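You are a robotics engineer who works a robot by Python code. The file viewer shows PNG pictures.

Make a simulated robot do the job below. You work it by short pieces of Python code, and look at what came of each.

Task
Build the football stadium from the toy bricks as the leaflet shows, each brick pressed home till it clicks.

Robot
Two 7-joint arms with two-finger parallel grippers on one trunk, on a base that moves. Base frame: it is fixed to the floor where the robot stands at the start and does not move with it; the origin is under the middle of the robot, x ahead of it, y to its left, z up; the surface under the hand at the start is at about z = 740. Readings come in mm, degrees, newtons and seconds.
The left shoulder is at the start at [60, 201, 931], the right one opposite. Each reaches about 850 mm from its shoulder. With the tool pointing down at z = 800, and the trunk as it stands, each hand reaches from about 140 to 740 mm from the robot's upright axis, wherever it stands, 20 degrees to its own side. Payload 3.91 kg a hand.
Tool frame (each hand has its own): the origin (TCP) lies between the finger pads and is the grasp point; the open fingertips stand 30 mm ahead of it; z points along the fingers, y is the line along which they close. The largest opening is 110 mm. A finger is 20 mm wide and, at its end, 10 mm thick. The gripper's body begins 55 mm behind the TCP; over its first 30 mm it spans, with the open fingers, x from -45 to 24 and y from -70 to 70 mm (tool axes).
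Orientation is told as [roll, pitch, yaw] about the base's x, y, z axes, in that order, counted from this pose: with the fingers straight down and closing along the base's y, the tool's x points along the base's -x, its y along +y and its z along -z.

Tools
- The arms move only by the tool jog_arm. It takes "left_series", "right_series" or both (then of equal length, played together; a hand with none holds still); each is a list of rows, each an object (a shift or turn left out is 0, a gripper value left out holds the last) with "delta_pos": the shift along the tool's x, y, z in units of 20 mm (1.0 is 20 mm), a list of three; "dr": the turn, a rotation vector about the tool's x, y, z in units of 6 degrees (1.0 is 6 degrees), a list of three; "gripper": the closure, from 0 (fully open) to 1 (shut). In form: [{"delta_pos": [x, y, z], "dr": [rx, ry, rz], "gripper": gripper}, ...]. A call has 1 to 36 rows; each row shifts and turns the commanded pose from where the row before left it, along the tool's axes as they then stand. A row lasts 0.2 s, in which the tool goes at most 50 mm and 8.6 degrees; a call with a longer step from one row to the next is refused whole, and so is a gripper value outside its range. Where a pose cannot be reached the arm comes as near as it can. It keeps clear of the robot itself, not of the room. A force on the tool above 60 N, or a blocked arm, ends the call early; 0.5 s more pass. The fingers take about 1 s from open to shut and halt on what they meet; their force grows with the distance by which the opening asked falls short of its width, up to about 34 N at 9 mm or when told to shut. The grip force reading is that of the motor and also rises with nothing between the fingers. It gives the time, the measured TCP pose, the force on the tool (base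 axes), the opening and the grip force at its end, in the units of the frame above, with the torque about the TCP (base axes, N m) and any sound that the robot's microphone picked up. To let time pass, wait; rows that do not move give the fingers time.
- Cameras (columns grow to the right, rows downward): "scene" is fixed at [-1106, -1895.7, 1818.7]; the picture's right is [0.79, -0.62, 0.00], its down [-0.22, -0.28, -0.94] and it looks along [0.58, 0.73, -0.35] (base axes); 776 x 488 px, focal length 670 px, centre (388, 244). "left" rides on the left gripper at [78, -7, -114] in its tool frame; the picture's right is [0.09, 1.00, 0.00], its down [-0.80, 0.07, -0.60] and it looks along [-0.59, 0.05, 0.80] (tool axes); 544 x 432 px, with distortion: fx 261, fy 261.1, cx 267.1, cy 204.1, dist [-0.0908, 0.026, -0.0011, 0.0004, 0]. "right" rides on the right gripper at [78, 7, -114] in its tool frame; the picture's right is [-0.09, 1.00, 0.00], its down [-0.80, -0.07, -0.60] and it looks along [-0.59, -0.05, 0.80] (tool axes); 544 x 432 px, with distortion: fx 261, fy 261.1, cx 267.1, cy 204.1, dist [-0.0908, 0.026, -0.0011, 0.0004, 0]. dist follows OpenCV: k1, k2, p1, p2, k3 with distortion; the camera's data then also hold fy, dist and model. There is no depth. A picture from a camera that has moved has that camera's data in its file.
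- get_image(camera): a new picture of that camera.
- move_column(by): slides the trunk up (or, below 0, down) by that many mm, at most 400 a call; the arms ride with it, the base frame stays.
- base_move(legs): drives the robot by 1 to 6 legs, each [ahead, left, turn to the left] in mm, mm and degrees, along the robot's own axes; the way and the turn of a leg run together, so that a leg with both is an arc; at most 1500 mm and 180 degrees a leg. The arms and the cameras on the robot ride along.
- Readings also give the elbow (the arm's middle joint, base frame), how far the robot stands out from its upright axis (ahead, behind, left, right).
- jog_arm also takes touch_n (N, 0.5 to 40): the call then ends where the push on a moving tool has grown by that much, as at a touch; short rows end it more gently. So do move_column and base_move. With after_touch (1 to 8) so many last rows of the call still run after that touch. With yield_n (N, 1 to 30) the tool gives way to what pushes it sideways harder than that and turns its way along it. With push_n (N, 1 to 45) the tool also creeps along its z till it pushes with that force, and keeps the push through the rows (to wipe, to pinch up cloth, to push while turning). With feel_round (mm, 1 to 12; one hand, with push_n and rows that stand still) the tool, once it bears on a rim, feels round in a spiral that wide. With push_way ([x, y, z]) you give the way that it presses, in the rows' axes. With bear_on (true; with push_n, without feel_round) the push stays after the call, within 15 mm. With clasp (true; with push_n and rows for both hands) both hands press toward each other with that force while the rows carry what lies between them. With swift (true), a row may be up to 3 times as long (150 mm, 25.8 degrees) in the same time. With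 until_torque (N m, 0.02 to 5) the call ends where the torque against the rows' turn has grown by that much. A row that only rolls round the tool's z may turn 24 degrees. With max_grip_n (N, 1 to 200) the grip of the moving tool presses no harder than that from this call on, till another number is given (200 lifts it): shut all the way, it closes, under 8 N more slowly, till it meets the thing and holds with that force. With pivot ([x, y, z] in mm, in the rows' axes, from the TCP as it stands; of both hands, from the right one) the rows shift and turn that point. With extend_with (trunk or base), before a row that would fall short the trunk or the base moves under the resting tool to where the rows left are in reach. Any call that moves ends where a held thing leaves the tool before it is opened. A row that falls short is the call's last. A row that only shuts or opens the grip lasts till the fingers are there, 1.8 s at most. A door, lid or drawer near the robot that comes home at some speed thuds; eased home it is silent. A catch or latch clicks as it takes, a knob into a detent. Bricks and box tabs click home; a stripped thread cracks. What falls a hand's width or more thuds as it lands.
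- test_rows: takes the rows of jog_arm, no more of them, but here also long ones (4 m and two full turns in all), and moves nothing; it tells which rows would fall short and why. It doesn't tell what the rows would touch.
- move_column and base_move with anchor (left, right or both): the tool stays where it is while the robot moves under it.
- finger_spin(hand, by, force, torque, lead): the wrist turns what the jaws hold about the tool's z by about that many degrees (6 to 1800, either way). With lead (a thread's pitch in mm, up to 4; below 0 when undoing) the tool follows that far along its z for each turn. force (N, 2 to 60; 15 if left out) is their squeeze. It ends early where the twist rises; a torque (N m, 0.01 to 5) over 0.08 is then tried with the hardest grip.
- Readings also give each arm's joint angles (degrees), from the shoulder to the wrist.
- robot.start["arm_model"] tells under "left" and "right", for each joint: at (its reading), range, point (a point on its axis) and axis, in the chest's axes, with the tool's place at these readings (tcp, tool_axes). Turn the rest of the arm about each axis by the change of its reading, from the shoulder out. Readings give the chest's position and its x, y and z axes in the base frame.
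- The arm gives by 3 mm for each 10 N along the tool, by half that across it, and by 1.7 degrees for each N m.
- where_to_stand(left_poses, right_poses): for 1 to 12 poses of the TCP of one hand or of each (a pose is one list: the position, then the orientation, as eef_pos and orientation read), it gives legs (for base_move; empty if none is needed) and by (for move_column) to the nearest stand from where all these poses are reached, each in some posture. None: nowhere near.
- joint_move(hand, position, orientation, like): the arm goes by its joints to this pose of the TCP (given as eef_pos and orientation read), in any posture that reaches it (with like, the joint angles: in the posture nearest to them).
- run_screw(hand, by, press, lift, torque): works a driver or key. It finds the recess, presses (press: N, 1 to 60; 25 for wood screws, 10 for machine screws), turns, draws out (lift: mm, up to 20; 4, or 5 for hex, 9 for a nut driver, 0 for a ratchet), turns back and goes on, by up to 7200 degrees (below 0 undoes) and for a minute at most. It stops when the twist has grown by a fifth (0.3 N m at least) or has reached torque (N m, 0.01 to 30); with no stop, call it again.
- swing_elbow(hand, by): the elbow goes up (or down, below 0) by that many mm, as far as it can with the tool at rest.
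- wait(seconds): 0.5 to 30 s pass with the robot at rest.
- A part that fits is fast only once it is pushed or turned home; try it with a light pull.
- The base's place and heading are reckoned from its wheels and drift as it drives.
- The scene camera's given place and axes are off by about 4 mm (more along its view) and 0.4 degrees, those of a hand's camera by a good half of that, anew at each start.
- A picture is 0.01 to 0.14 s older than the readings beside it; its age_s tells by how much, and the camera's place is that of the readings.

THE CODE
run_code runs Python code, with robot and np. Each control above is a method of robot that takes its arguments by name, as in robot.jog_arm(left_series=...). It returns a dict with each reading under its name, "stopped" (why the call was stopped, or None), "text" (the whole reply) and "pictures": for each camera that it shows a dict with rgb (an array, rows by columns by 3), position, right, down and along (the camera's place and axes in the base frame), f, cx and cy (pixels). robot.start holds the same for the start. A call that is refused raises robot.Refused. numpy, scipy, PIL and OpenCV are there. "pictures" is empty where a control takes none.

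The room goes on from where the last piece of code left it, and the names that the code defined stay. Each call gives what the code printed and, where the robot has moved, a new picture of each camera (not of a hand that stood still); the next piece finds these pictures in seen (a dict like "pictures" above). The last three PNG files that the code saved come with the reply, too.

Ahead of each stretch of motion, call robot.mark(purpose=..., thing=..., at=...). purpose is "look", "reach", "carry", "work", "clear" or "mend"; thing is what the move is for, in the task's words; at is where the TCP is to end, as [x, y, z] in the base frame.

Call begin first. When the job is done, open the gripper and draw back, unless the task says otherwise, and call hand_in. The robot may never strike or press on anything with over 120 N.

Request:
begin()

```text
The code runs in /workdir/runs/start0.
time: 0.0
left_eef_pos: [440.2, 422.4, 1026.6]
left_orientation: [0.0, 0.0, 0.0]
left_contact_force: [0.4, -0.1, 0.7]
left_moment: [0.01, -0.01, -0.03]
left_width: 110.1
left_grip_force: 0.0
left_joint angles: [12.5, 14.1, -3.7, 70.2, -18.3, 90.0, -17.0]
left_elbow: [139.2, 329.7, 1230.5]
right_eef_pos: [371.6, -63.5, 1078.5]
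right_orientation: [0.0, 0.1, -0.1]
right_contact_force: [-0.4, 0.0, 0.1]
right_moment: [-0.03, 0.01, -0.01]
right_width: 110.0
right_grip_force: 0.1
right_joint angles: [-35.1, 15.2, 4.8, 82.5, -16.6, 95.3, 40.2]
right_elbow: [133.4, -266.2, 1252.5]
trunk travel left (down, up): [-375.0, 215.0]
robot x, y, heading: [1.7, -3.4, -0.0]
stands out: [487.0, 287.0, 492.0, 341.0]
chest position: [0.7, 0.6, 930.9]
chest axes: [[1.0, 0.0, -0.0015], [0.0, 1.0, -0.0007], [0.0015, 0.0007, 1.0]]
at 0 s; pictures: scene, right, left
```

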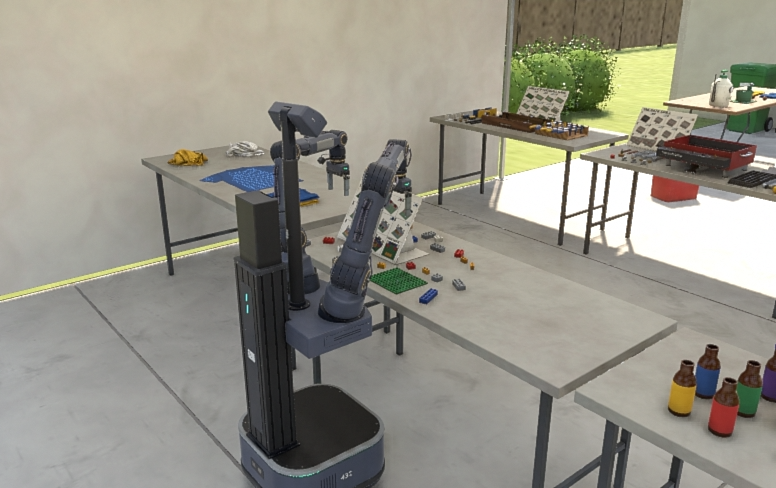

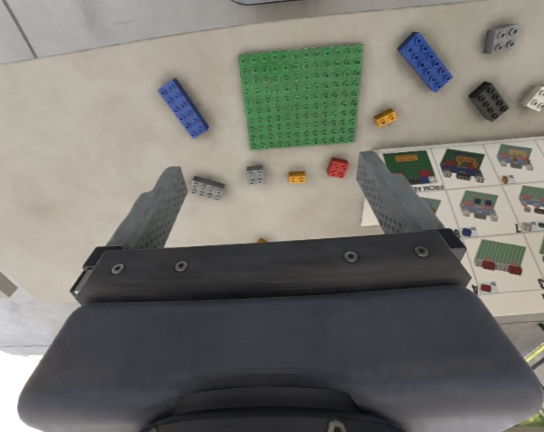

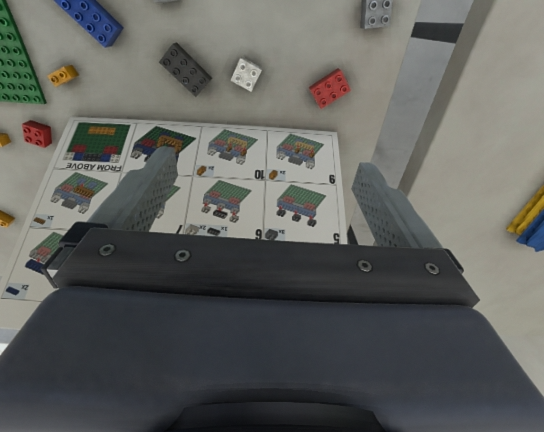

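```python
import cv2, numpy as np
from PIL import Image
print(robot.start.keys())
print(robot.start['text'] if 'text' in robot.start else '')
for k,v in robot.start['pictures'].items():
    print(k,{a:(b if a!='rgb' else b.shape) for a,b in v.items()})
P=robot.start['pictures']
def save(name,img,s=1,rot=False):
    if rot: img=img[::-1,::-1]
    im=Image.fromarray(np.ascontiguousarray(img))
    if s!=1: im=im.resize((int(im.width*s),int(im.height*s)),Image.LANCZOS)
    im.save(name)
save('s.png',P['scene']['rgb'][160:330,290:520],5)
save('r.png',P['right']['rgb'][0:330],2.6,True)
save('l.png',P['left']['rgb'][0:330],2.6,True)
print(robot.start['arm_model'])
```

```text
dict_keys(['stopped', 'text', 'time', 'left_eef_pos', 'left_orientation', 'left_contact_force', 'left_moment', 'left_width', 'left_grip_force', 'left_joint angles', 'left_elbow', 'right_eef_pos', 'right_orientation', 'right_contact_force', 'right_moment', 'right_width', 'right_grip_force', 'right_joint angles', 'right_elbow', 'trunk travel left (down, up)', 'robot x, y, heading', 'stands out', 'chest position', 'chest axes', 'pictures', 'arm_model'])
time: 0.0
left_eef_pos: [440.2, 422.4, 1026.6]
left_orientation: [0.0, 0.0, 0.0]
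left_contact_force: [0.4, -0.1, 0.7]
left_moment: [0.01, -0.01, -0.03]
left_width: 110.1
left_grip_force: 0.0
left_joint angles: [12.5, 14.1, -3.7, 70.2, -18.3, 90.0, -17.0]
left_elbow: [139.2, 329.7, 1230.5]
right_eef_pos: [371.6, -63.5, 1078.5]
right_orientation: [0.0, 0.1, -0.1]
right_contact_force: [-0.4, 0.0, 0.1]
right_moment: [-0.03, 0.01, -0.01]
right_width: 110.0
right_grip_force: 0.1
right_joint angles: [-35.1, 15.2, 4.8, 82.5, -16.6, 95.3, 40.2]
right_elbow: [133.4, -266.2, 1252.5]
trunk travel left (down, up): [-375.0, 215.0]
robot x, y, heading: [1.7, -3.4, -0.0]
stands out: [487.0, 287.0, 492.0, 341.0]
chest position: [0.7, 0.6, 930.9]
chest axes: [[1.0, 0.0, -0.0015], [0.0, 1.0, -0.0007], [0.0015, 0.0007, 1.0]]
scene {'position': array([-1106. , -1895.7,  1818.7]), 'right': array([ 0.7859, -0.6184,  0.    ]), 'down': array([-0.2188, -0.278 , -0.9353]), 'along': array([ 0.5784,  0.735 , -0.3537]), 'f': 670.4, 'cx': 388.0, 'cy': 244.0, 'age_s': 0.116, 'rgb': (488, 776, 3)}
right {'position': array([ 294.6,  -56.6, 1190.4]), 'right': array([ 0.0873,  0.9962, -0.0024]), 'down': array([ 0.802 , -0.0689,  0.5932]), 'along': array([ 0.5908, -0.0537, -0.805 ]), 'f': 261.0, 'cx': 267.1, 'cy': 204.1, 'fy': 261.1, 'dist': array([-0.0908,  0.026 , -0.0011,  0.0004,  0.    ]), 'model': 'radial', 'age_s': 0.121, 'rgb': (432, 544, 3)}
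left {'position': array([ 362. ,  415.7, 1140.4]), 'right': array([-0.0865,  0.9962, -0.0017]), 'down': array([0.8005, 0.0706, 0.5951]), 'along': array([ 0.593 ,  0.0501, -0.8037]), 'f': 261.0, 'cx': 267.1, 'cy': 204.1, 'fy': 261.1, 'dist': array([-0.0908,  0.026 , -0.0011,  0.0004,  0.    ]), 'model': 'radial', 'age_s': 0.112, 'rgb': (432, 544, 3)}
{'left': {'at': [12.49, 14.09, -3.71, 70.19, -18.33, 89.97, -16.98], 'range': [[-129.0, 129.0], [-84.0, 118.0], [-147.0, 147.0], [2.0, 152.0], [-164.0, 164.0], [-115.0, 115.0], [-172.0, 172.0]], 'point': [[58.8, 145.7, -150.8], [58.6, 200.8, 0.5], [82.6, 239.4, 91.1], [138.5, 329.7, 302.5], [234.0, 358.8, 302.7], [436.9, 420.8, 303.0], [437.1, 420.8, 233.0]], 'axis': [[-0.0014, 0.3423, 0.9396], [-0.2158, 0.9174, -0.3345], [-0.2363, -0.3814, -0.8937], [-0.2766, 0.9081, -0.3144], [-0.9565, -0.2919, -0.0016], [-0.2919, 0.9564, 0.0001], [-0.0021, -0.0007, 1.0]], 'slides': [False, False, False, False, False, False, False], 'tcp': [437.3, 420.9, 98.0], 'tool_axes': [[-1.0, 0.0001, -0.0021], [0.0001, 1.0, 0.0007], [0.0021, 0.0007, -1.0]]}, 'right': {'at': [-35.09, 15.23, 4.79, 82.51, -16.61, 95.26, 40.21], 'range': [[-129.0, 129.0], [-84.0, 118.0], [-147.0, 147.0], [2.0, 152.0], [-164.0, 164.0], [-115.0, 115.0], [-172.0, 172.0]], 'point': [[58.8, -146.8, -151.0], [58.6, -202.1, 0.2], [80.3, -221.3, 97.3], [130.8, -266.2, 324.1], [206.7, -202.0, 333.5], [368.0, -65.6, 353.4], [368.1, -65.6, 283.3]], 'axis': [[0.0014, 0.3436, -0.9391], [-0.5753, 0.7685, 0.2803], [0.2135, -0.1897, 0.9584], [-0.6392, 0.7147, 0.2839], [0.7603, 0.6428, 0.0938], [-0.6456, 0.7637, -0.0008], [0.002, 0.0007, -1.0]], 'slides': [False, False, False, False, False, False, False], 'tcp': [368.4, -65.5, 148.3], 'tool_axes': [[-1.0, 0.0, -0.002], [0.0, 1.0, 0.0007],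 [0.002, 0.0007, -1.0]]}}
at 0 s; pictures: s.png, r.png, l.png
```

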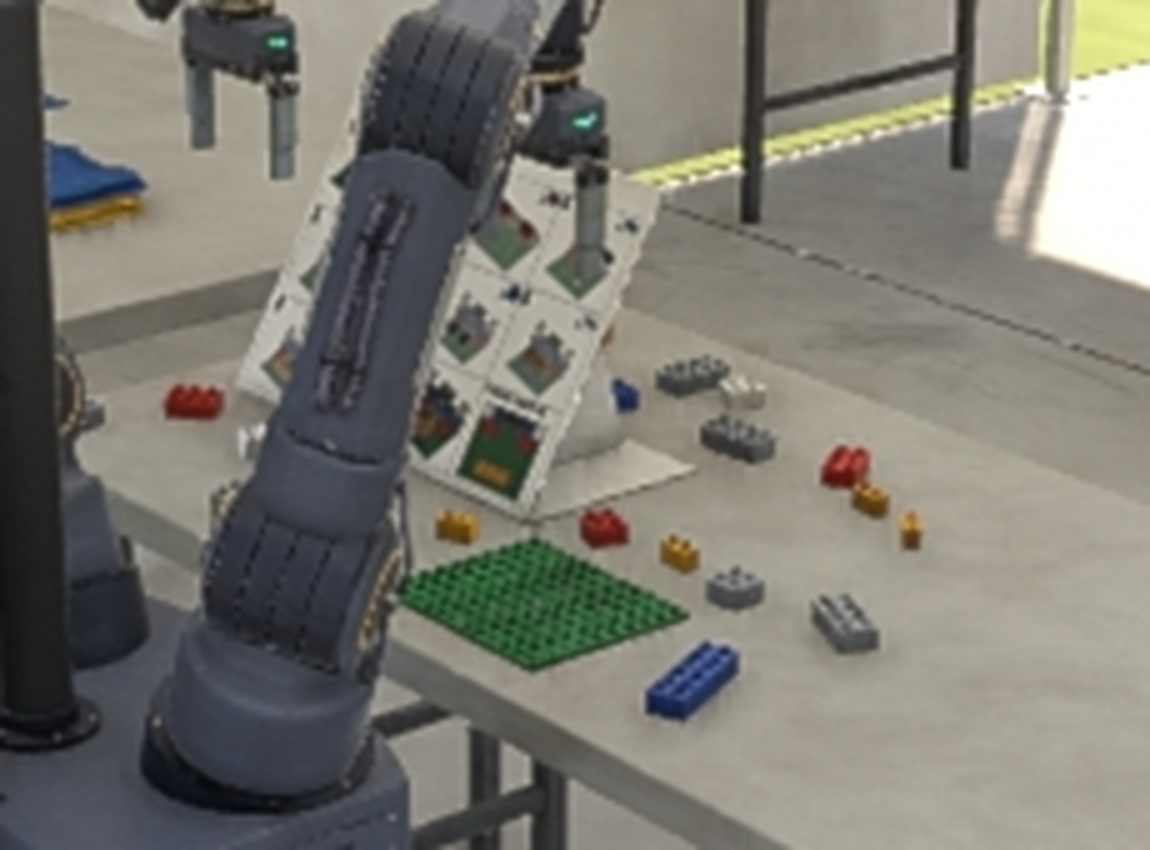

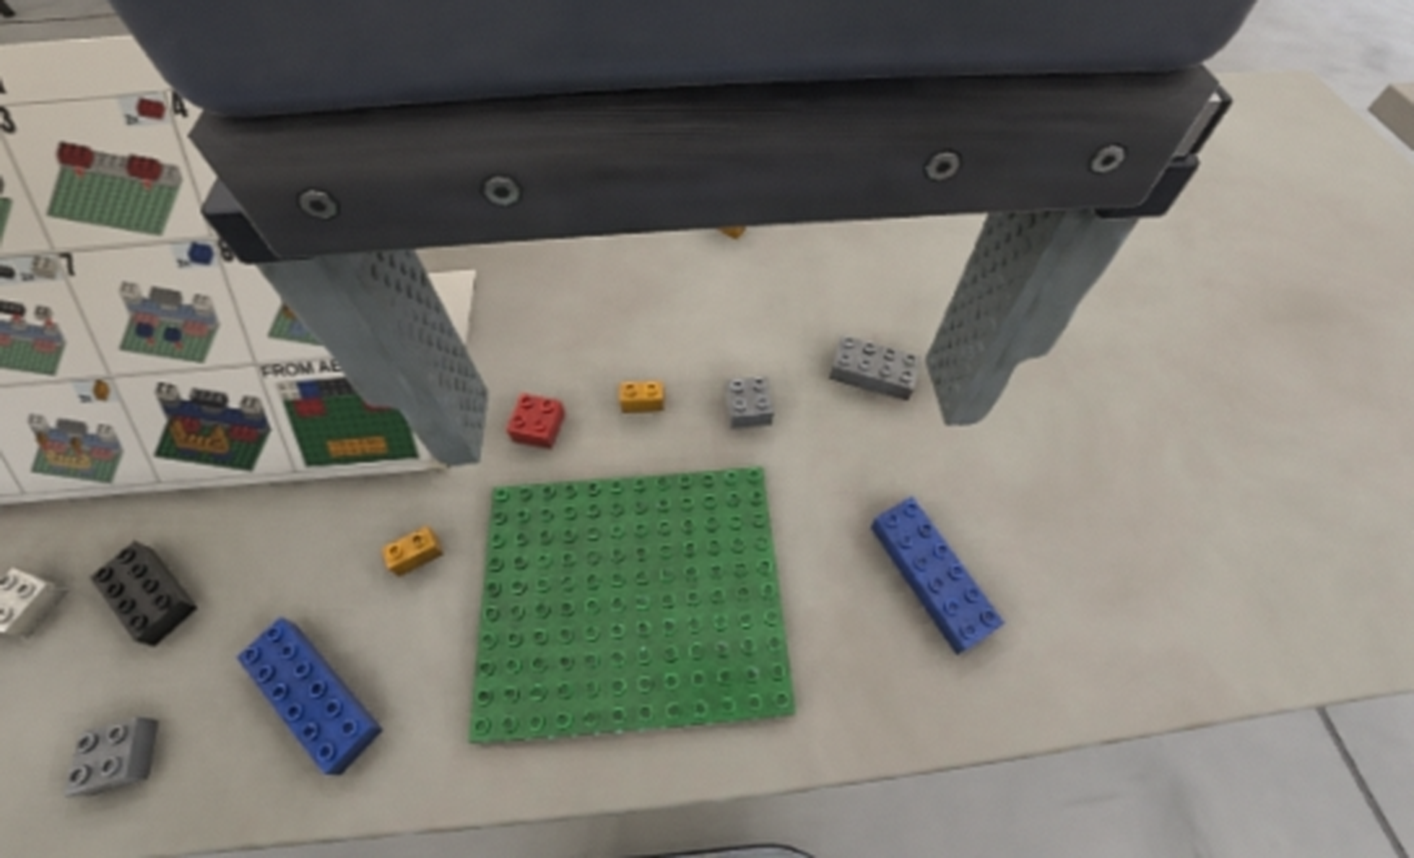

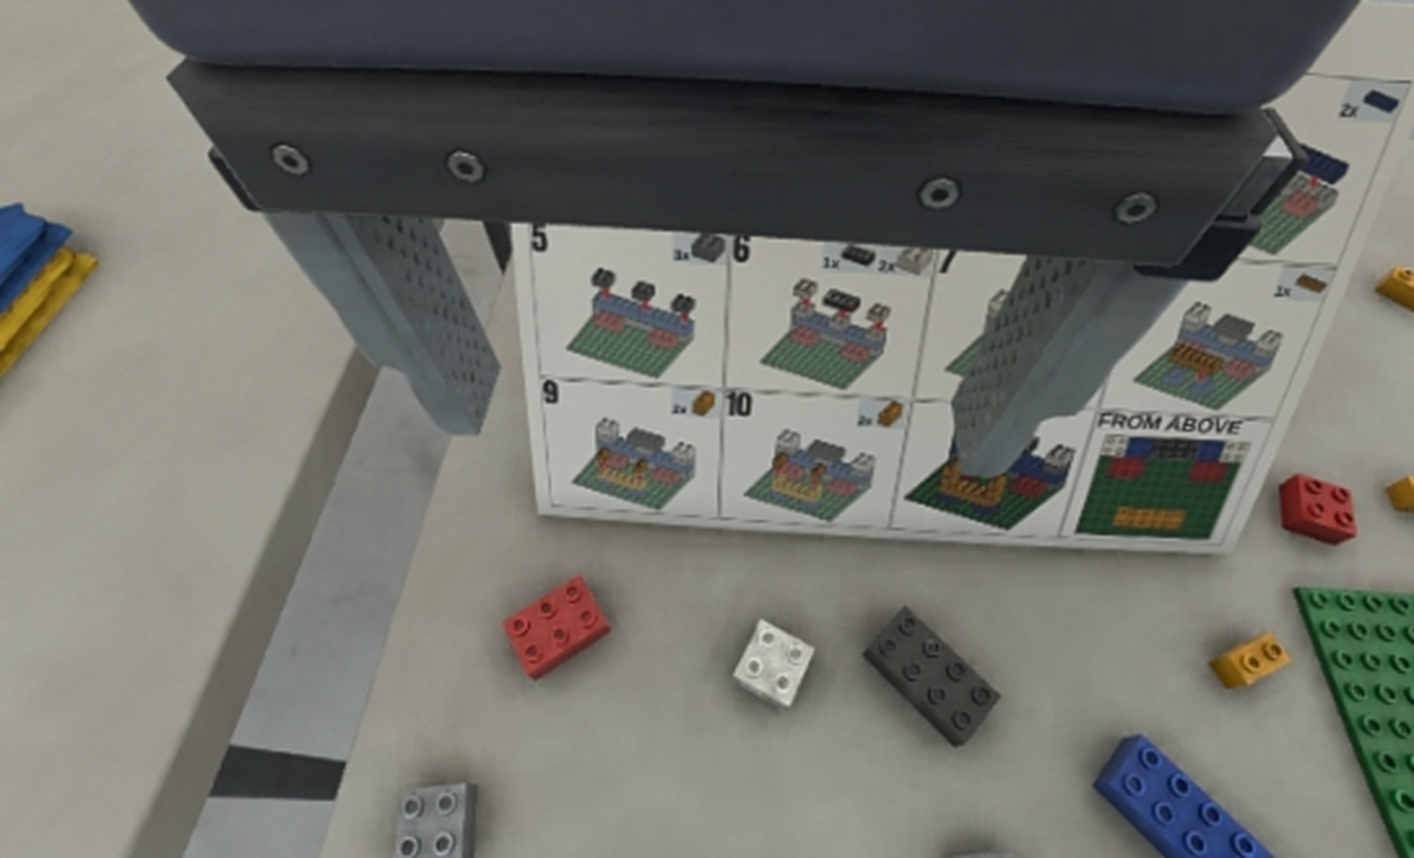

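```python
from scipy.spatial.transform import Rotation as Rot
def K_of(p): return np.array([[p['f'],0,p['cx']],[0,p.get('fy',p['f']),p['cy']],[0,0,1.]])
def ray(p,uv):
    uv=np.asarray(uv,float).reshape(-1,1,2)
    n=cv2.undistortPointsIter(uv,K_of(p),np.asarray(p.get('dist',np.zeros(5)),float),None,None,(3,50,1e-9)).reshape(-1,2)
    d=n[:,:1]*p['right']+n[:,1:]*p['down']+p['along']
    return d/np.linalg.norm(d,axis=1,keepdims=True)
def onz(p,uv,z):
    d=ray(p,uv); t=(z-p['position'][2])/d[:,2]
    return p['position']+d*t[:,None]
def proj(p,X):
    X=np.asarray(X,float).reshape(-1,3)-p['position']
    c=np.stack([X@p['right'],X@p['down'],X@p['along']],1)
    x=c[:,0]/c[:,2]; y=c[:,1]/c[:,2]
    k1,k2,p1,p2,k3=p.get('dist',np.zeros(5))
    r2=x*x+y*y; f=1+k1*r2+k2*r2*r2+k3*r2**3
    xd=x*f+2*p1*x*y+p2*(r2+2*x*x); yd=y*f+p1*(r2+2*y*y)+2*p2*x*y
    return np.stack([p['f']*xd+p['cx'],p.get('fy',p['f'])*yd+p['cy']],1)
def tri(obs):
    A=np.zeros((3,3));b=np.zeros(3)
    for p,uv in obs:
        d=ray(p,uv)[0];M=np.eye(3)-np.outer(d,d);A+=M;b+=M@p['position']
    X=np.linalg.solve(A,b)
    return X,[np.round(proj(p,X)[0]-uv,1) for p,uv in obs]
np.set_printoptions(precision=1,suppress=True)
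R0,L0,S0=P['right'],P['left'],P['scene']
def un(x,y,s=2.6,H=330): return (543-( (x+.5)/s-.5), H-1-((y+.5)/s-.5))
def us(x,y): return (290+(x+.5)/5-.5,160+(y+.5)/5-.5)
print('plate corners',onz(R0,[un(493,488),un(763,467),un(795,714),un(470,742)],743))
print('leaflet bottom',onz(L0,[un(540,514),un(1230,552)],741),onz(R0,[un(445,468)],741),onz(S0,[us(530,520),us(235,385)],741))
print(tri([(L0,un(1297,588)),(R0,un(493,488)),(S0,us(535,537))]))
print(tri([(L0,un(1230,552)),(S0,us(530,520))]))
print(tri([(L0,un(1409,82)),(S0,us(658,203))]))
print('table edge',onz(R0,[un(0,850),un(700,797),un(1400,697)],740))
print('far',onz(S0,[us(692,372),us(742,388),us(737,435),us(845,462),us(870,497),us(910,525),us(622,392),us(607,335)],757))
print('near R',onz(R0,[un(535,412),un(640,390),un(748,395),un(875,362),un(935,572),un(410,545),un(300,690),un(135,590),un(100,755)],759))
print('near L',onz(L0,[un(555,620),un(775,660),un(932,675),un(430,825),un(1255,655)],759))
def ortho(p,z,x0,x1,y0,y1,s=2):
    xs=np.arange(x1,x0,-1/s); ys=np.arange(y1,y0,-1/s)
    Y,X=np.meshgrid(ys,xs)
    W=np.stack([X,Y,np.full_like(X,z)],-1).reshape(-1,3)
    uv=proj(p,W).reshape(X.shape+(2,)).astype(np.float32)
    return cv2.remap(p['rgb'],uv[...,0],uv[...,1],cv2.INTER_CUBIC)
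save('a.png',ortho(S0,755,250,1000,-400,700,1.2))
save('b.png',ortho(R0,755,250,800,-400,400,1.6))
```

```text
plate corners [[ 495.1   83.9  743. ]
 [ 495.6 -107.4  743. ]
 [ 336.8 -106.8  743. ]
 [ 336.8   83.   743. ]]
leaflet bottom [[503.9 537.  741. ]
 [512.2 112.  741. ]] [[514.1 121.2 741. ]] [[537.  140.3 741. ]
 [527.8 569.6 741. ]]
(array([492. ,  82.5, 752.3]), [array([-1.8,  2. ]), array([0.8, 0.5]), array([-0.7,  0.8])])
(array([512.9, 116.6, 751.8]), [array([-1.2,  2.8]), array([-0.9,  0.6])])
(array([653.1, 124. , 989.6]), [array([-5.8, 11.6]), array([-1.2,  2.8])])
table edge [[ 302.5  338.7  740. ]
 [ 299.8  -48.   740. ]
 [ 302.9 -485.8  740. ]]
far [[858.2 298.8 757. ]
 [865.7 237.8 757. ]
 [780.7 150.6 757. ]
 [810.3  43.9 757. ]
 [770.5 -28.  757. ]
 [753.1 -93.  757. ]
 [772.  297.9 757. ]
 [863.3 428.  757. ]]
near R [[ 545.    54.   759. ]
 [ 557.2  -22.7  759. ]
 [ 546.2 -101.7  759. ]
 [ 566.5 -201.8  759. ]
 [ 406.4 -205.4  759. ]
 [ 451.9  129.8  759. ]
 [ 368.   182.2  759. ]
 [ 433.1  307.4  759. ]
 [ 340.8  289.8  759. ]]
near L [[439.7 509.8 759. ]
 [430.4 391.2 759. ]
 [429.  309.6 759. ]
 [341.6 548.8 759. ]
 [448.6 131.  759. ]]
at 0 s; pictures: a.png, b.png
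```

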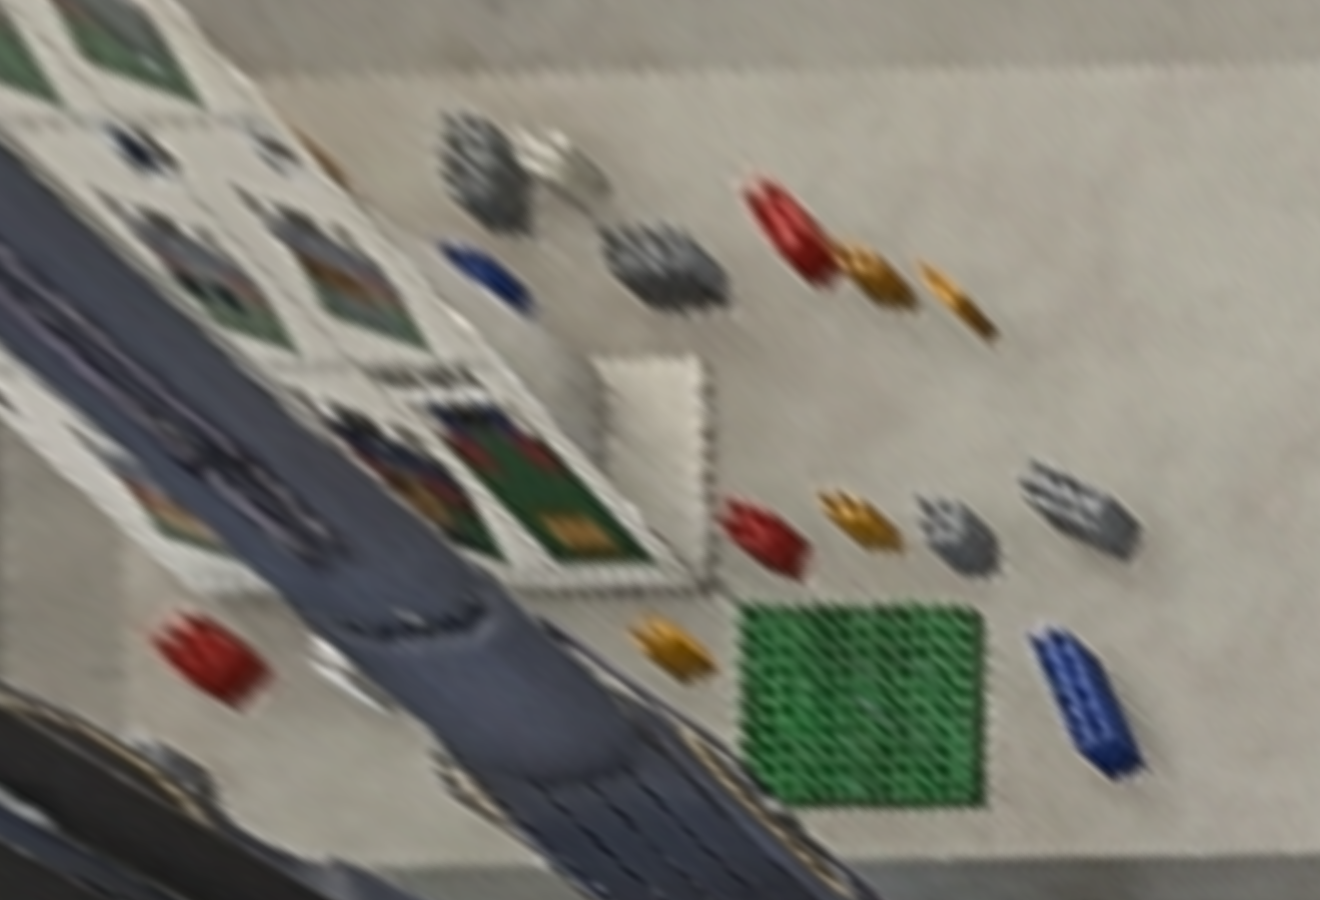

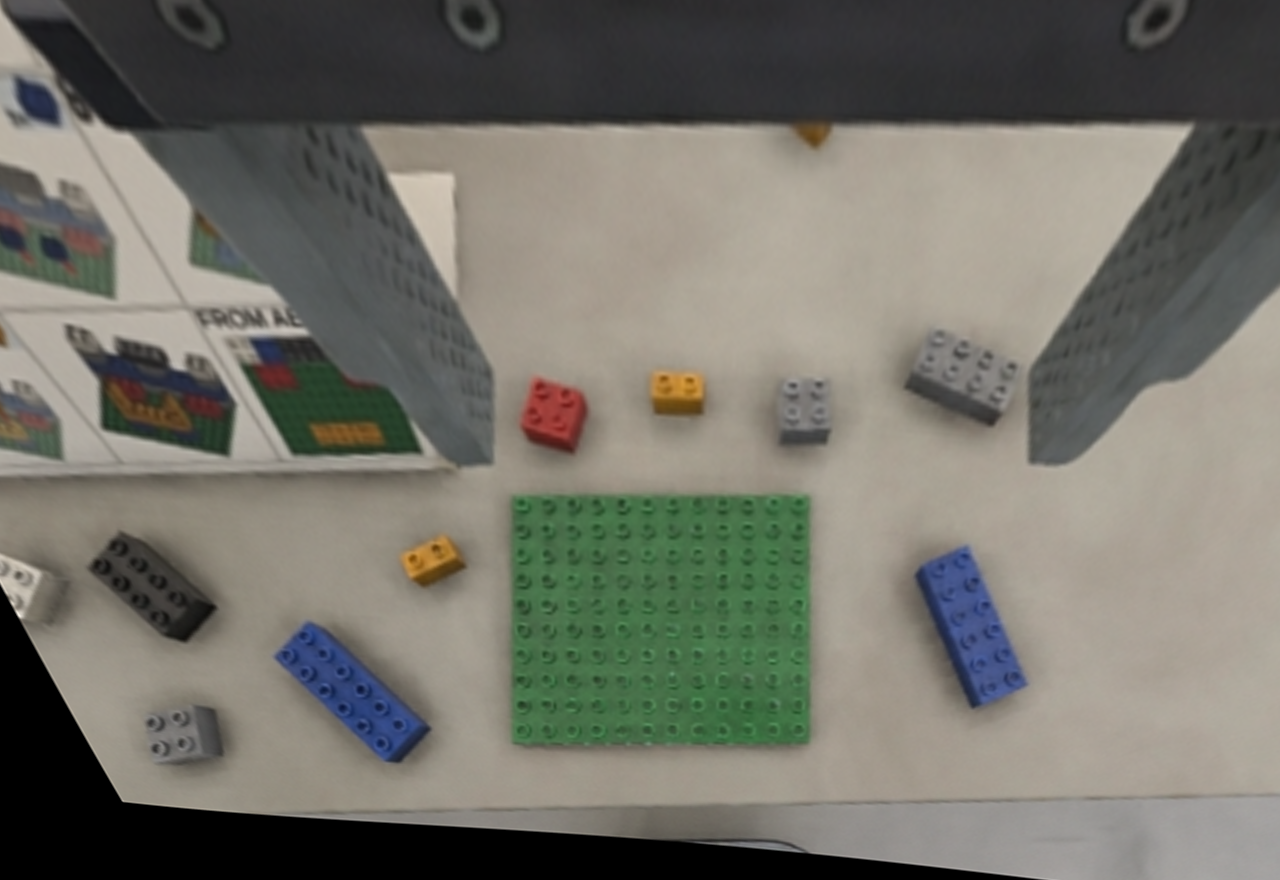

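```python
def leaf(p,u0,u1,v0,v1,s=3,o=np.array([508.,537,741]),tilt=30):
    eu=np.array([0,-1.,0]); ev=np.array([np.sin(np.radians(tilt)),0,np.cos(np.radians(tilt))])
    U,V=np.meshgrid(np.arange(u0,u1,1/s),np.arange(v1,v0,-1/s))
    W=o+U[...,None]*eu+V[...,None]*ev
    uv=proj(p,W.reshape(-1,3)).reshape(U.shape+(2,)).astype(np.float32)
    return cv2.remap(p['rgb'],uv[...,0],uv[...,1],cv2.INTER_CUBIC)
save('a.png',leaf(L0,-20,450,-10,340))
save('b.png',leaf(R0,100,450,-10,340))
save('c.png',leaf(S0,-20,500,-10,360,2.5))
```

```text
at 0 s; pictures: a.png, b.png, c.png
```

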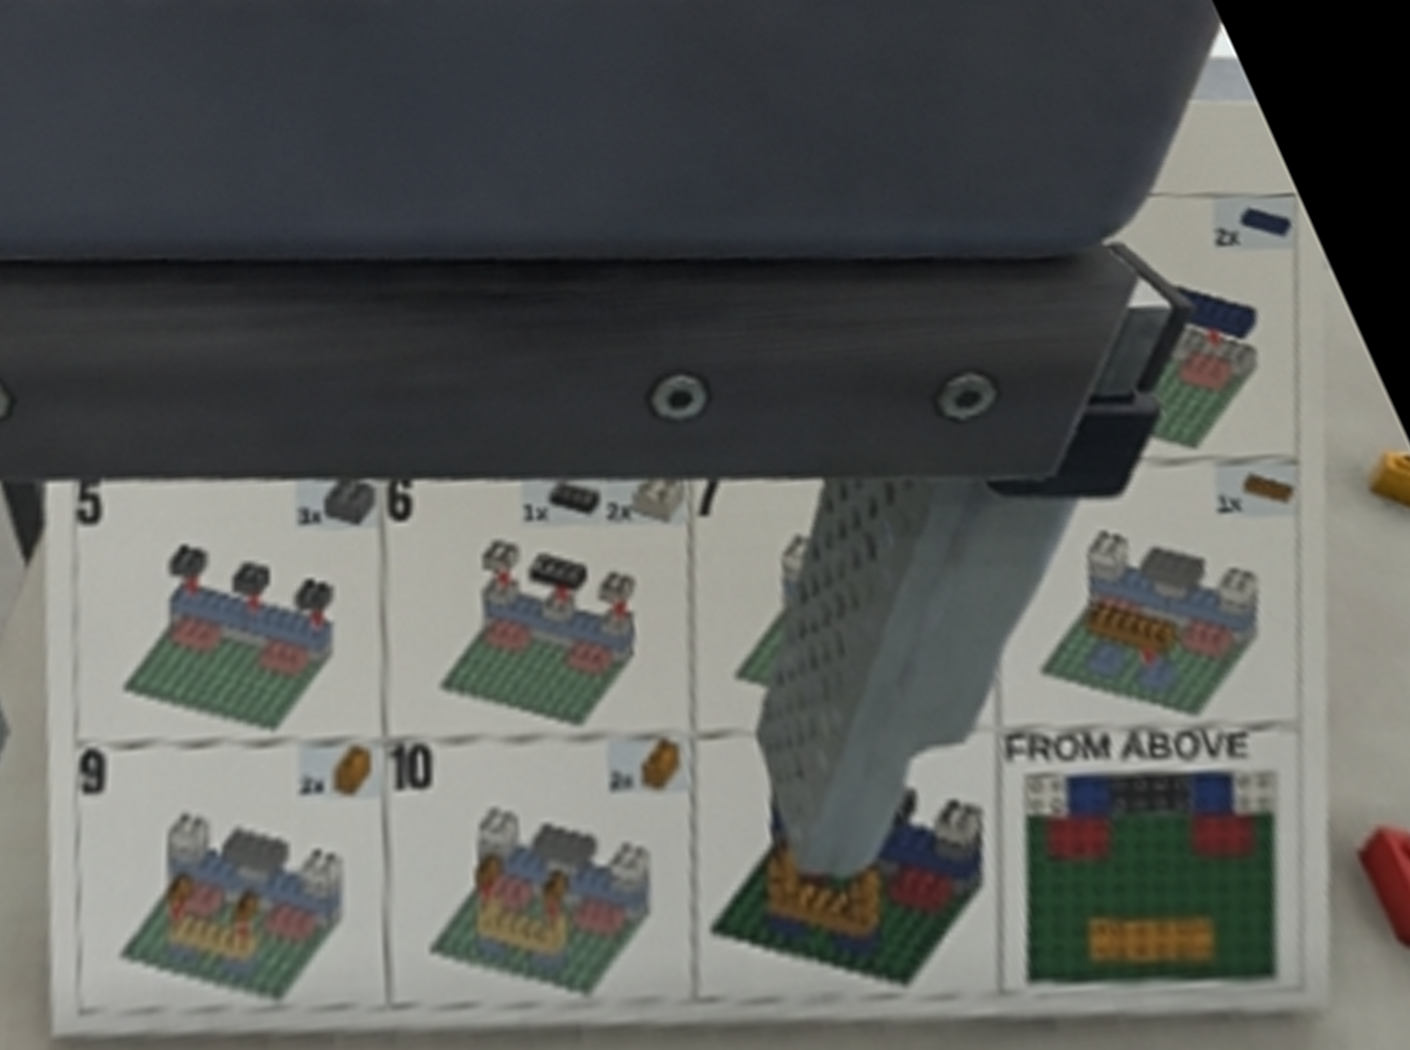

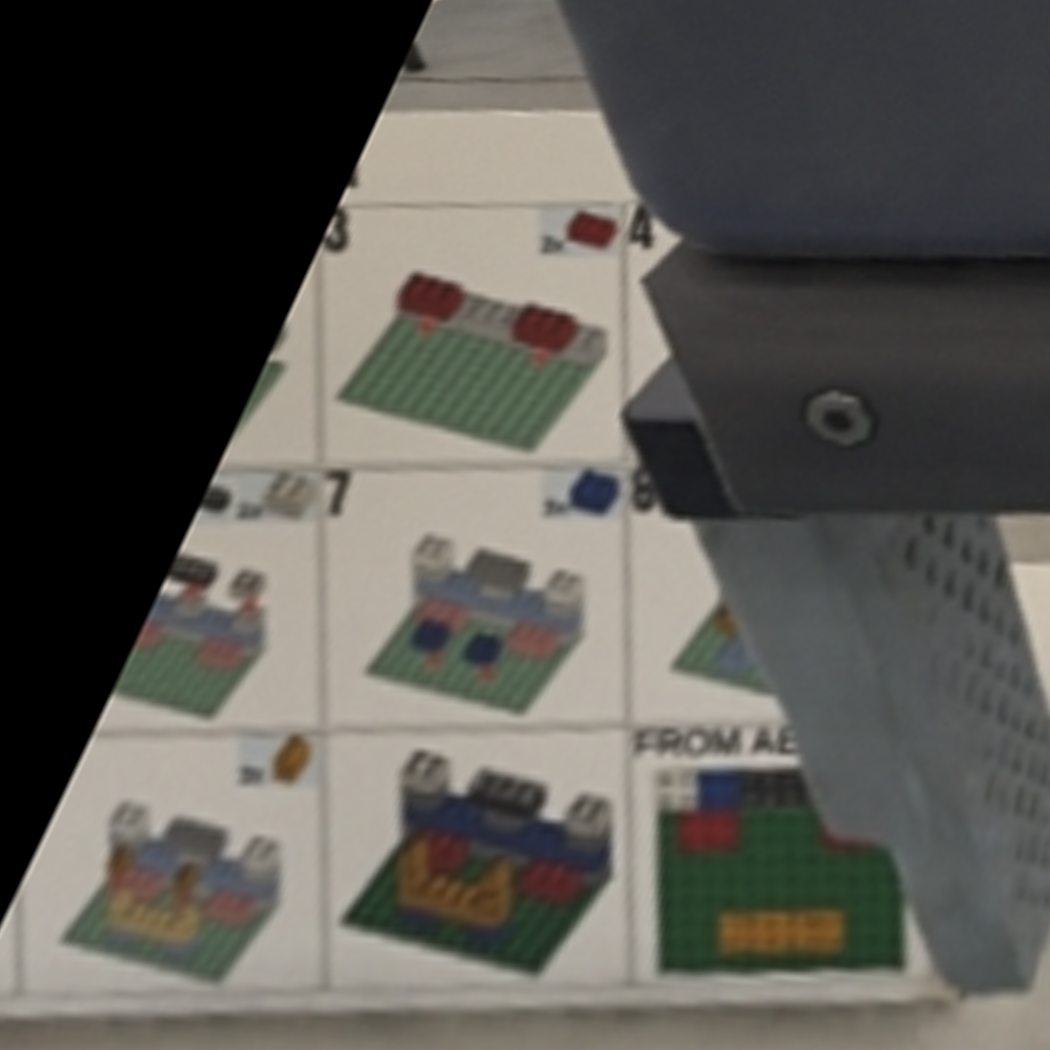

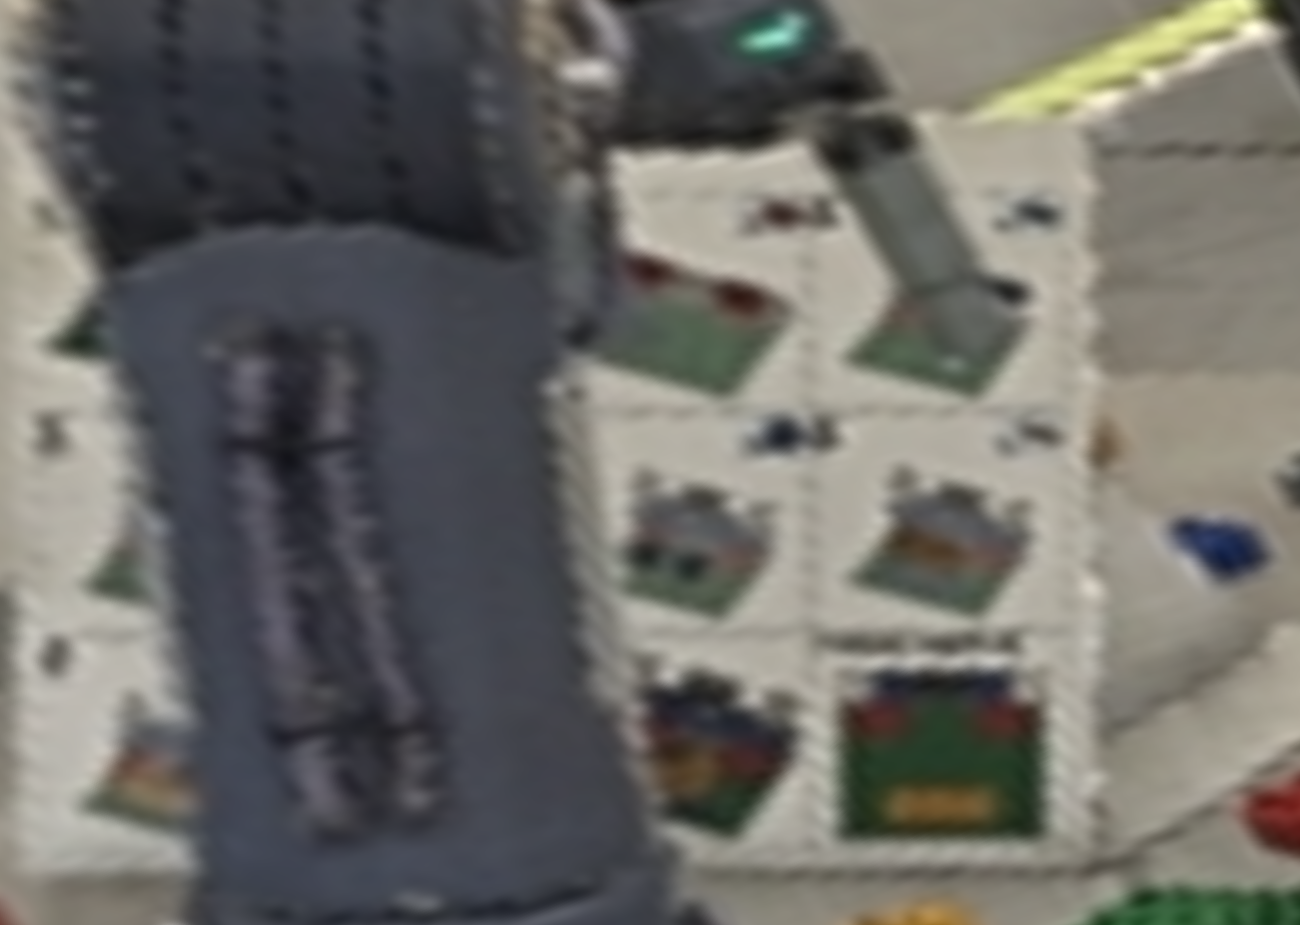

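```python
from scipy.spatial.transform import Slerp
RD=np.diag([-1.,1,-1])
def ori2R(o): return Rot.from_euler('xyz',o,degrees=True).as_matrix()@RD
def R2ori(R): return Rot.from_matrix(R@RD.T).as_euler('xyz',degrees=True)
ST=dict(robot.start); LOG=[]
def upd(r):
    for k,v in r.items():
        if k!='pictures': ST[k]=v
    LOG.append(r); return r
def pose(h): return np.array(ST[h+'_eef_pos'],float),ori2R(ST[h+'_orientation'])
def plan(h,wps,v=40.,w=7.5,blend=40.,start=None,n=None):
    """wps: list of (pos, ori[, grip]); returns poses of rows along a rounded path, eased at both ends"""
    p0,R0_=start if start is not None else pose(h)
    Ps=[np.array(p0,float)]+[np.array(x[0],float) for x in wps]
    Rs=[R0_]+[ori2R(x[1]) if np.ndim(x[1])==1 else x[1] for x in wps]
    seg=[max(np.linalg.norm(Ps[i+1]-Ps[i]),np.degrees(Rot.from_matrix(Rs[i].T@Rs[i+1]).magnitude())*v/w,1e-3) for i in range(len(wps))]
    cum=np.r_[0,np.cumsum(seg)]; Ps=np.array(Ps)
    lin=lambda s: np.array([np.interp(s,cum,Ps[:,k]) for k in range(3)])
    sl=Slerp(cum,Rot.from_matrix(np.array(Rs)))
    def at(s):
        for i in range(1,len(cum)-1):
            b=min(blend,seg[i-1]/2,seg[i]/2)
            if abs(s-cum[i])<b:
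                t=(s-cum[i]+b)/(2*b)
                return (1-t)**2*lin(cum[i]-b)+2*t*(1-t)*Ps[i]+t*t*lin(cum[i]+b)
        return lin(s)
    L=cum[-1]
    def prof(n): return np.array([min(1,(i+1)/2.5,(n-i)/3.) for i in range(n)])
    if n is None:
        n=1
        while L*prof(n).max()/prof(n).sum()>v: n+=1
    ss=np.minimum(np.cumsum(prof(n))/prof(n).sum()*L,L)
    out=[]
    for s in ss:
        i=min(np.searchsorted(cum,s-1e-9)-1,len(wps)-1); i=max(i,0)
        g=wps[i][2] if len(wps[i])>2 else None
        out.append((at(s),sl([s]).as_matrix()[0],g))
    return out
def torows(h,ps,start=None):
    p,R=start if start is not None else pose(h); rows=[]
    for q,Q,g in ps:
        row={'delta_pos':[float(x) for x in R.T@(q-p)/20],'dr':[float(x) for x in np.degrees(Rot.from_matrix(R.T@Q).as_rotvec())/6]}
        if g is not None: row['gripper']=float(g)
        rows.append(row); p,R=q,Q
    return rows
def show(r,h=None):
    for hh in ([h] if h else ['left','right']):
        print(hh,'pos',r[hh+'_eef_pos'],'ori',r[hh+'_orientation'],'F',r[hh+'_contact_force'],'M',r[hh+'_moment'],'w',r[hh+'_width'],'gf',r[hh+'_grip_force'],'elb',r[hh+'_elbow'])
    print('t',r['time'],'stopped:',r['stopped'],[ (k,r[k]) for k in r if 'sound' in k or 'hear' in k])
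def go(h,wps,v=40.,w=7.5,blend=40.,**kw):
    rows=torows(h,plan(h,wps,v,w,blend))
    r=upd(robot.jog_arm(**{h+'_series':rows},**kw)); show(r,h); return r
CAM={'left':(np.array([78,-7,-114.]),np.array([[.0865,.9962,.0017],[-.8005,.0706,-.5951],[-.593,.0501,.8037]])),}
for h,p in (('left',L0),('right',R0)):
    t,R=pose(h); CAM[h]=(R.T@(p['position']-t),np.array([R.T@p[k] for k in('right','down','along')]))
    print(h,np.round(CAM[h][0],2),np.round(CAM[h][1],4).tolist())
def vcam(h,pos,ori):
    R=ori2R(ori); c,A=CAM[h]; p=dict(L0); p['position']=np.array(pos)+R@c
    p['right'],p['down'],p['along']=[R@a for a in A]; return p
def lp(u,v): return np.array([508.,537,741])+u*np.array([0,-1,0])+v*np.array([.5,0,.866])
for pos,ori in [([470,370,1040],[0,-38,-4]),([480,360,1040],[0,-32,-4]),([490,350,1050],[0,-28,-4])]:
    c=vcam('left',pos,ori); print(pos,c['position'])
    for v in (297,272,185,97,10): print(v,proj(c,[lp(u,v) for u in (5,108,210,312,415)]).round(0).tolist())
rows=torows('left',plan('left',[([480,360,1040],[0,-32,-4])]))
print(len(rows),robot.test_rows(left_series=rows)['text'])
```

```text
left [  78.2   -6.7 -113.8] [[0.0865, 0.9962, 0.0017], [-0.8005, 0.0706, -0.5951], [-0.593, 0.0501, 0.8037]]
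right [  77.2    6.8 -111.8] [[-0.0856, 0.9964, 0.0023], [-0.8011, -0.0675, -0.5946], [-0.5923, -0.0527, 0.804]]
[470, 370, 1040] [ 338.2  372.5 1081.5]
297 [[396.0, 215.0], [316.0, 211.0], [235.0, 206.0], [157.0, 202.0], [84.0, 198.0]]
272 [[399.0, 196.0], [318.0, 191.0], [236.0, 187.0], [156.0, 183.0], [81.0, 180.0]]
185 [[411.0, 124.0], [325.0, 118.0], [237.0, 114.0], [153.0, 111.0], [73.0, 110.0]]
97 [[422.0, 43.0], [331.0, 37.0], [239.0, 33.0], [150.0, 32.0], [66.0, 32.0]]
10 [[436.0, -46.0], [338.0, -52.0], [242.0, -55.0], [148.0, -57.0], [54.0, -59.0]]
[480, 360, 1040] [ 353.2  362.1 1095.1]
297 [[407.0, 228.0], [325.0, 224.0], [241.0, 220.0], [160.0, 216.0], [83.0, 212.0]]
272 [[410.0, 208.0], [327.0, 204.0], [242.0, 200.0], [160.0, 196.0], [82.0, 193.0]]
185 [[418.0, 135.0], [332.0, 130.0], [244.0, 126.0], [159.0, 124.0], [79.0, 122.0]]
97 [[425.0, 58.0], [337.0, 52.0], [247.0, 48.0], [160.0, 47.0], [77.0, 47.0]]
10 [[432.0, -22.0], [341.0, -27.0], [250.0, -31.0], [161.0, -32.0], [74.0, -32.0]]
[490, 350, 1050] [ 367.4  351.9 1113.8]
297 [[418.0, 227.0], [334.0, 224.0], [249.0, 220.0], [165.0, 217.0], [86.0, 213.0]]
272 [[419.0, 206.0], [336.0, 203.0], [250.0, 200.0], [165.0, 196.0], [86.0, 193.0]]
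185 [[425.0, 134.0], [340.0, 129.0], [252.0, 125.0], [167.0, 123.0], [86.0, 122.0]]
97 [[428.0, 59.0], [343.0, 53.0], [255.0, 50.0], [169.0, 49.0], [88.0, 49.0]]
10 [[432.0, -15.0], [345.0, -20.0], [258.0, -23.0], [173.0, -24.0], [89.0, -24.0]]
7 every row is in reach
at 0 s; pictures: scene
```

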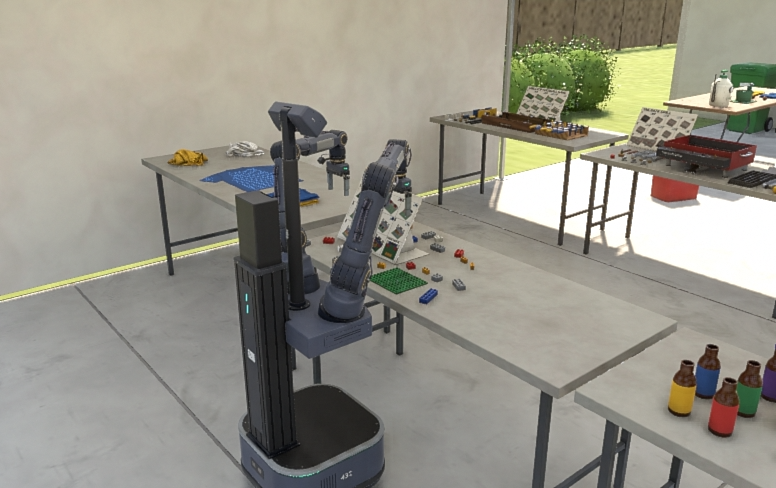

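```python
pos,ori=[545,385,1040],[0,-42,-4]
c=vcam('left',pos,ori); print(pos,c['position'])
for v in (297,272,185,97,10): print(v,proj(c,[lp(u,v) for u in (5,108,210,312,415)]).round(0).tolist())
robot.mark(purpose='look',thing='leaflet',at=pos)
r=go('left',[(pos,ori)])
print(r['text']); print(r.keys())
L1=r['pictures']['left']
save('a.png',leaf(L1,-10,220,90,310,6))
save('b.png',leaf(L1,200,440,90,310,6))
```

```text
[545, 385, 1040] [ 410.6  387.7 1072.2]
297 [[417.0, 189.0], [315.0, 183.0], [212.0, 177.0], [114.0, 173.0], [25.0, 168.0]]
272 [[423.0, 164.0], [318.0, 158.0], [212.0, 152.0], [111.0, 148.0], [19.0, 144.0]]
185 [[443.0, 67.0], [328.0, 58.0], [211.0, 53.0], [101.0, 51.0], [-4.0, 50.0]]
97 [[470.0, -56.0], [339.0, -62.0], [211.0, -67.0], [86.0, -70.0], [-49.0, -85.0]]
10 [[550.0, -292.0], [363.0, -257.0], [204.0, -259.0], [33.0, -296.0], [-213.0, -405.0]]
left pos [544.3, 384.1, 1041.6] ori [0.1, -41.9, -4.2] F [0.0, -0.7, 0.1] M [0.01, 0.02, -0.03] w 110.1 gf 0.1 elb [104.3, 329.0, 1239.3]
t 2.7 stopped: None []
time: 2.7
left_eef_pos: [544.3, 384.1, 1041.6]
left_orientation: [0.1, -41.9, -4.2]
left_contact_force: [0.0, -0.7, 0.1]
left_moment: [0.01, 0.02, -0.03]
left_width: 110.1
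left_grip_force: 0.1
left_joint angles: [14.8, 7.8, 0.5, 86.1, -3.5, 41.8, -24.6]
left_elbow: [104.3, 329.0, 1239.3]
right_eef_pos: [371.7, -63.1, 1078.5]
right_orientation: [-0.1, 0.1, -0.1]
right_contact_force: [-0.4, 0.1, 0.0]
right_moment: [0.02, 0.01, 0.0]
right_width: 110.0
right_grip_force: 0.1
right_joint angles: [-35.1, 15.3, 4.8, 82.4, -16.6, 95.3, 40.2]
right_elbow: [133.4, -266.2, 1252.5]
left joints allow a turn about the tool's z of: [150.0, -200.0]
trunk travel left (down, up): [-375.0, 215.0]
robot x, y, heading: [1.7, -3.4, -0.0]
stands out: [576.0, 287.0, 457.0, 341.0]
chest position: [0.6, 0.6, 930.9]
chest axes: [[1.0, 0.0, -0.0014], [0.0, 1.0, -0.0006], [0.0014, 0.0006, 1.0]]
dict_keys(['stopped', 'text', 'time', 'left_eef_pos', 'left_orientation', 'left_contact_force', 'left_moment', 'left_width', 'left_grip_force', 'left_joint angles', 'left_elbow', 'right_eef_pos', 'right_orientation', 'right_contact_force', 'right_moment', 'right_width', 'right_grip_force', 'right_joint angles', 'right_elbow', "left joints allow a turn about the tool's z of", 'trunk travel left (down, up)', 'robot x, y, heading', 'stands out', 'chest position', 'chest axes', 'pictures'])
Traceback (most recent call last):
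  File "code5", line 8, in <module>
    L1=r['pictures']['left']
       ~~~~~~~~~~~~~^^^^^^^^
KeyError: 'left'
at 3 s; pictures: scene, left
```

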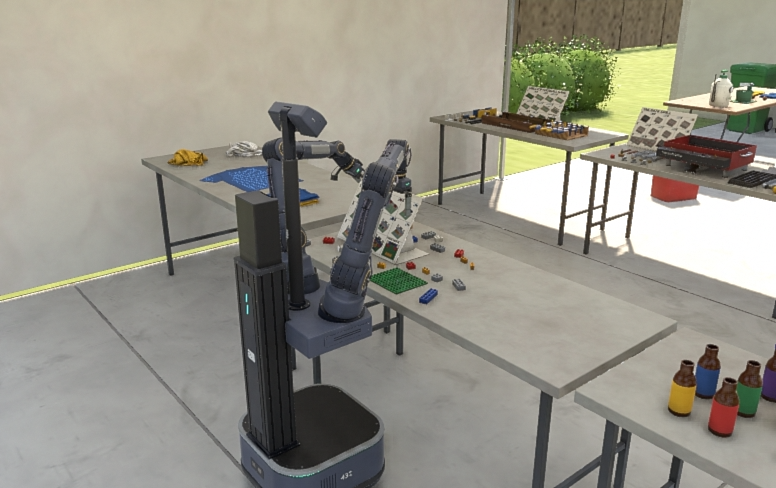

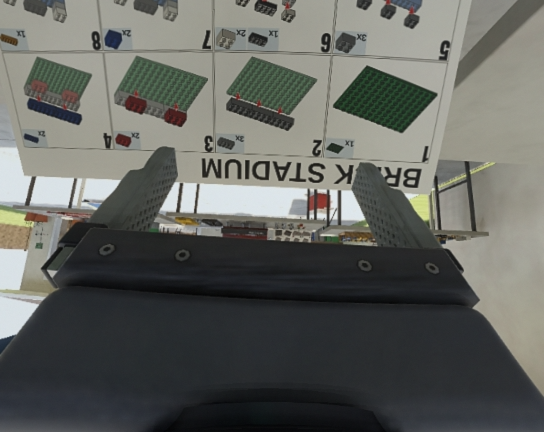

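```python
def pic(cam,n=1):
    ps=[robot.get_image(camera=cam)['pictures'][cam] for i in range(n)]
    p=dict(ps[-1])
    if n>1: p['rgb']=np.mean([q['rgb'] for q in ps],0).round().astype(np.uint8)
    return p
L1=pic('left',4)
save('a.png',leaf(L1,-10,220,140,310,6))
save('b.png',leaf(L1,200,440,140,310,6))
```

```text
at 3 s; pictures: a.png, b.png
```

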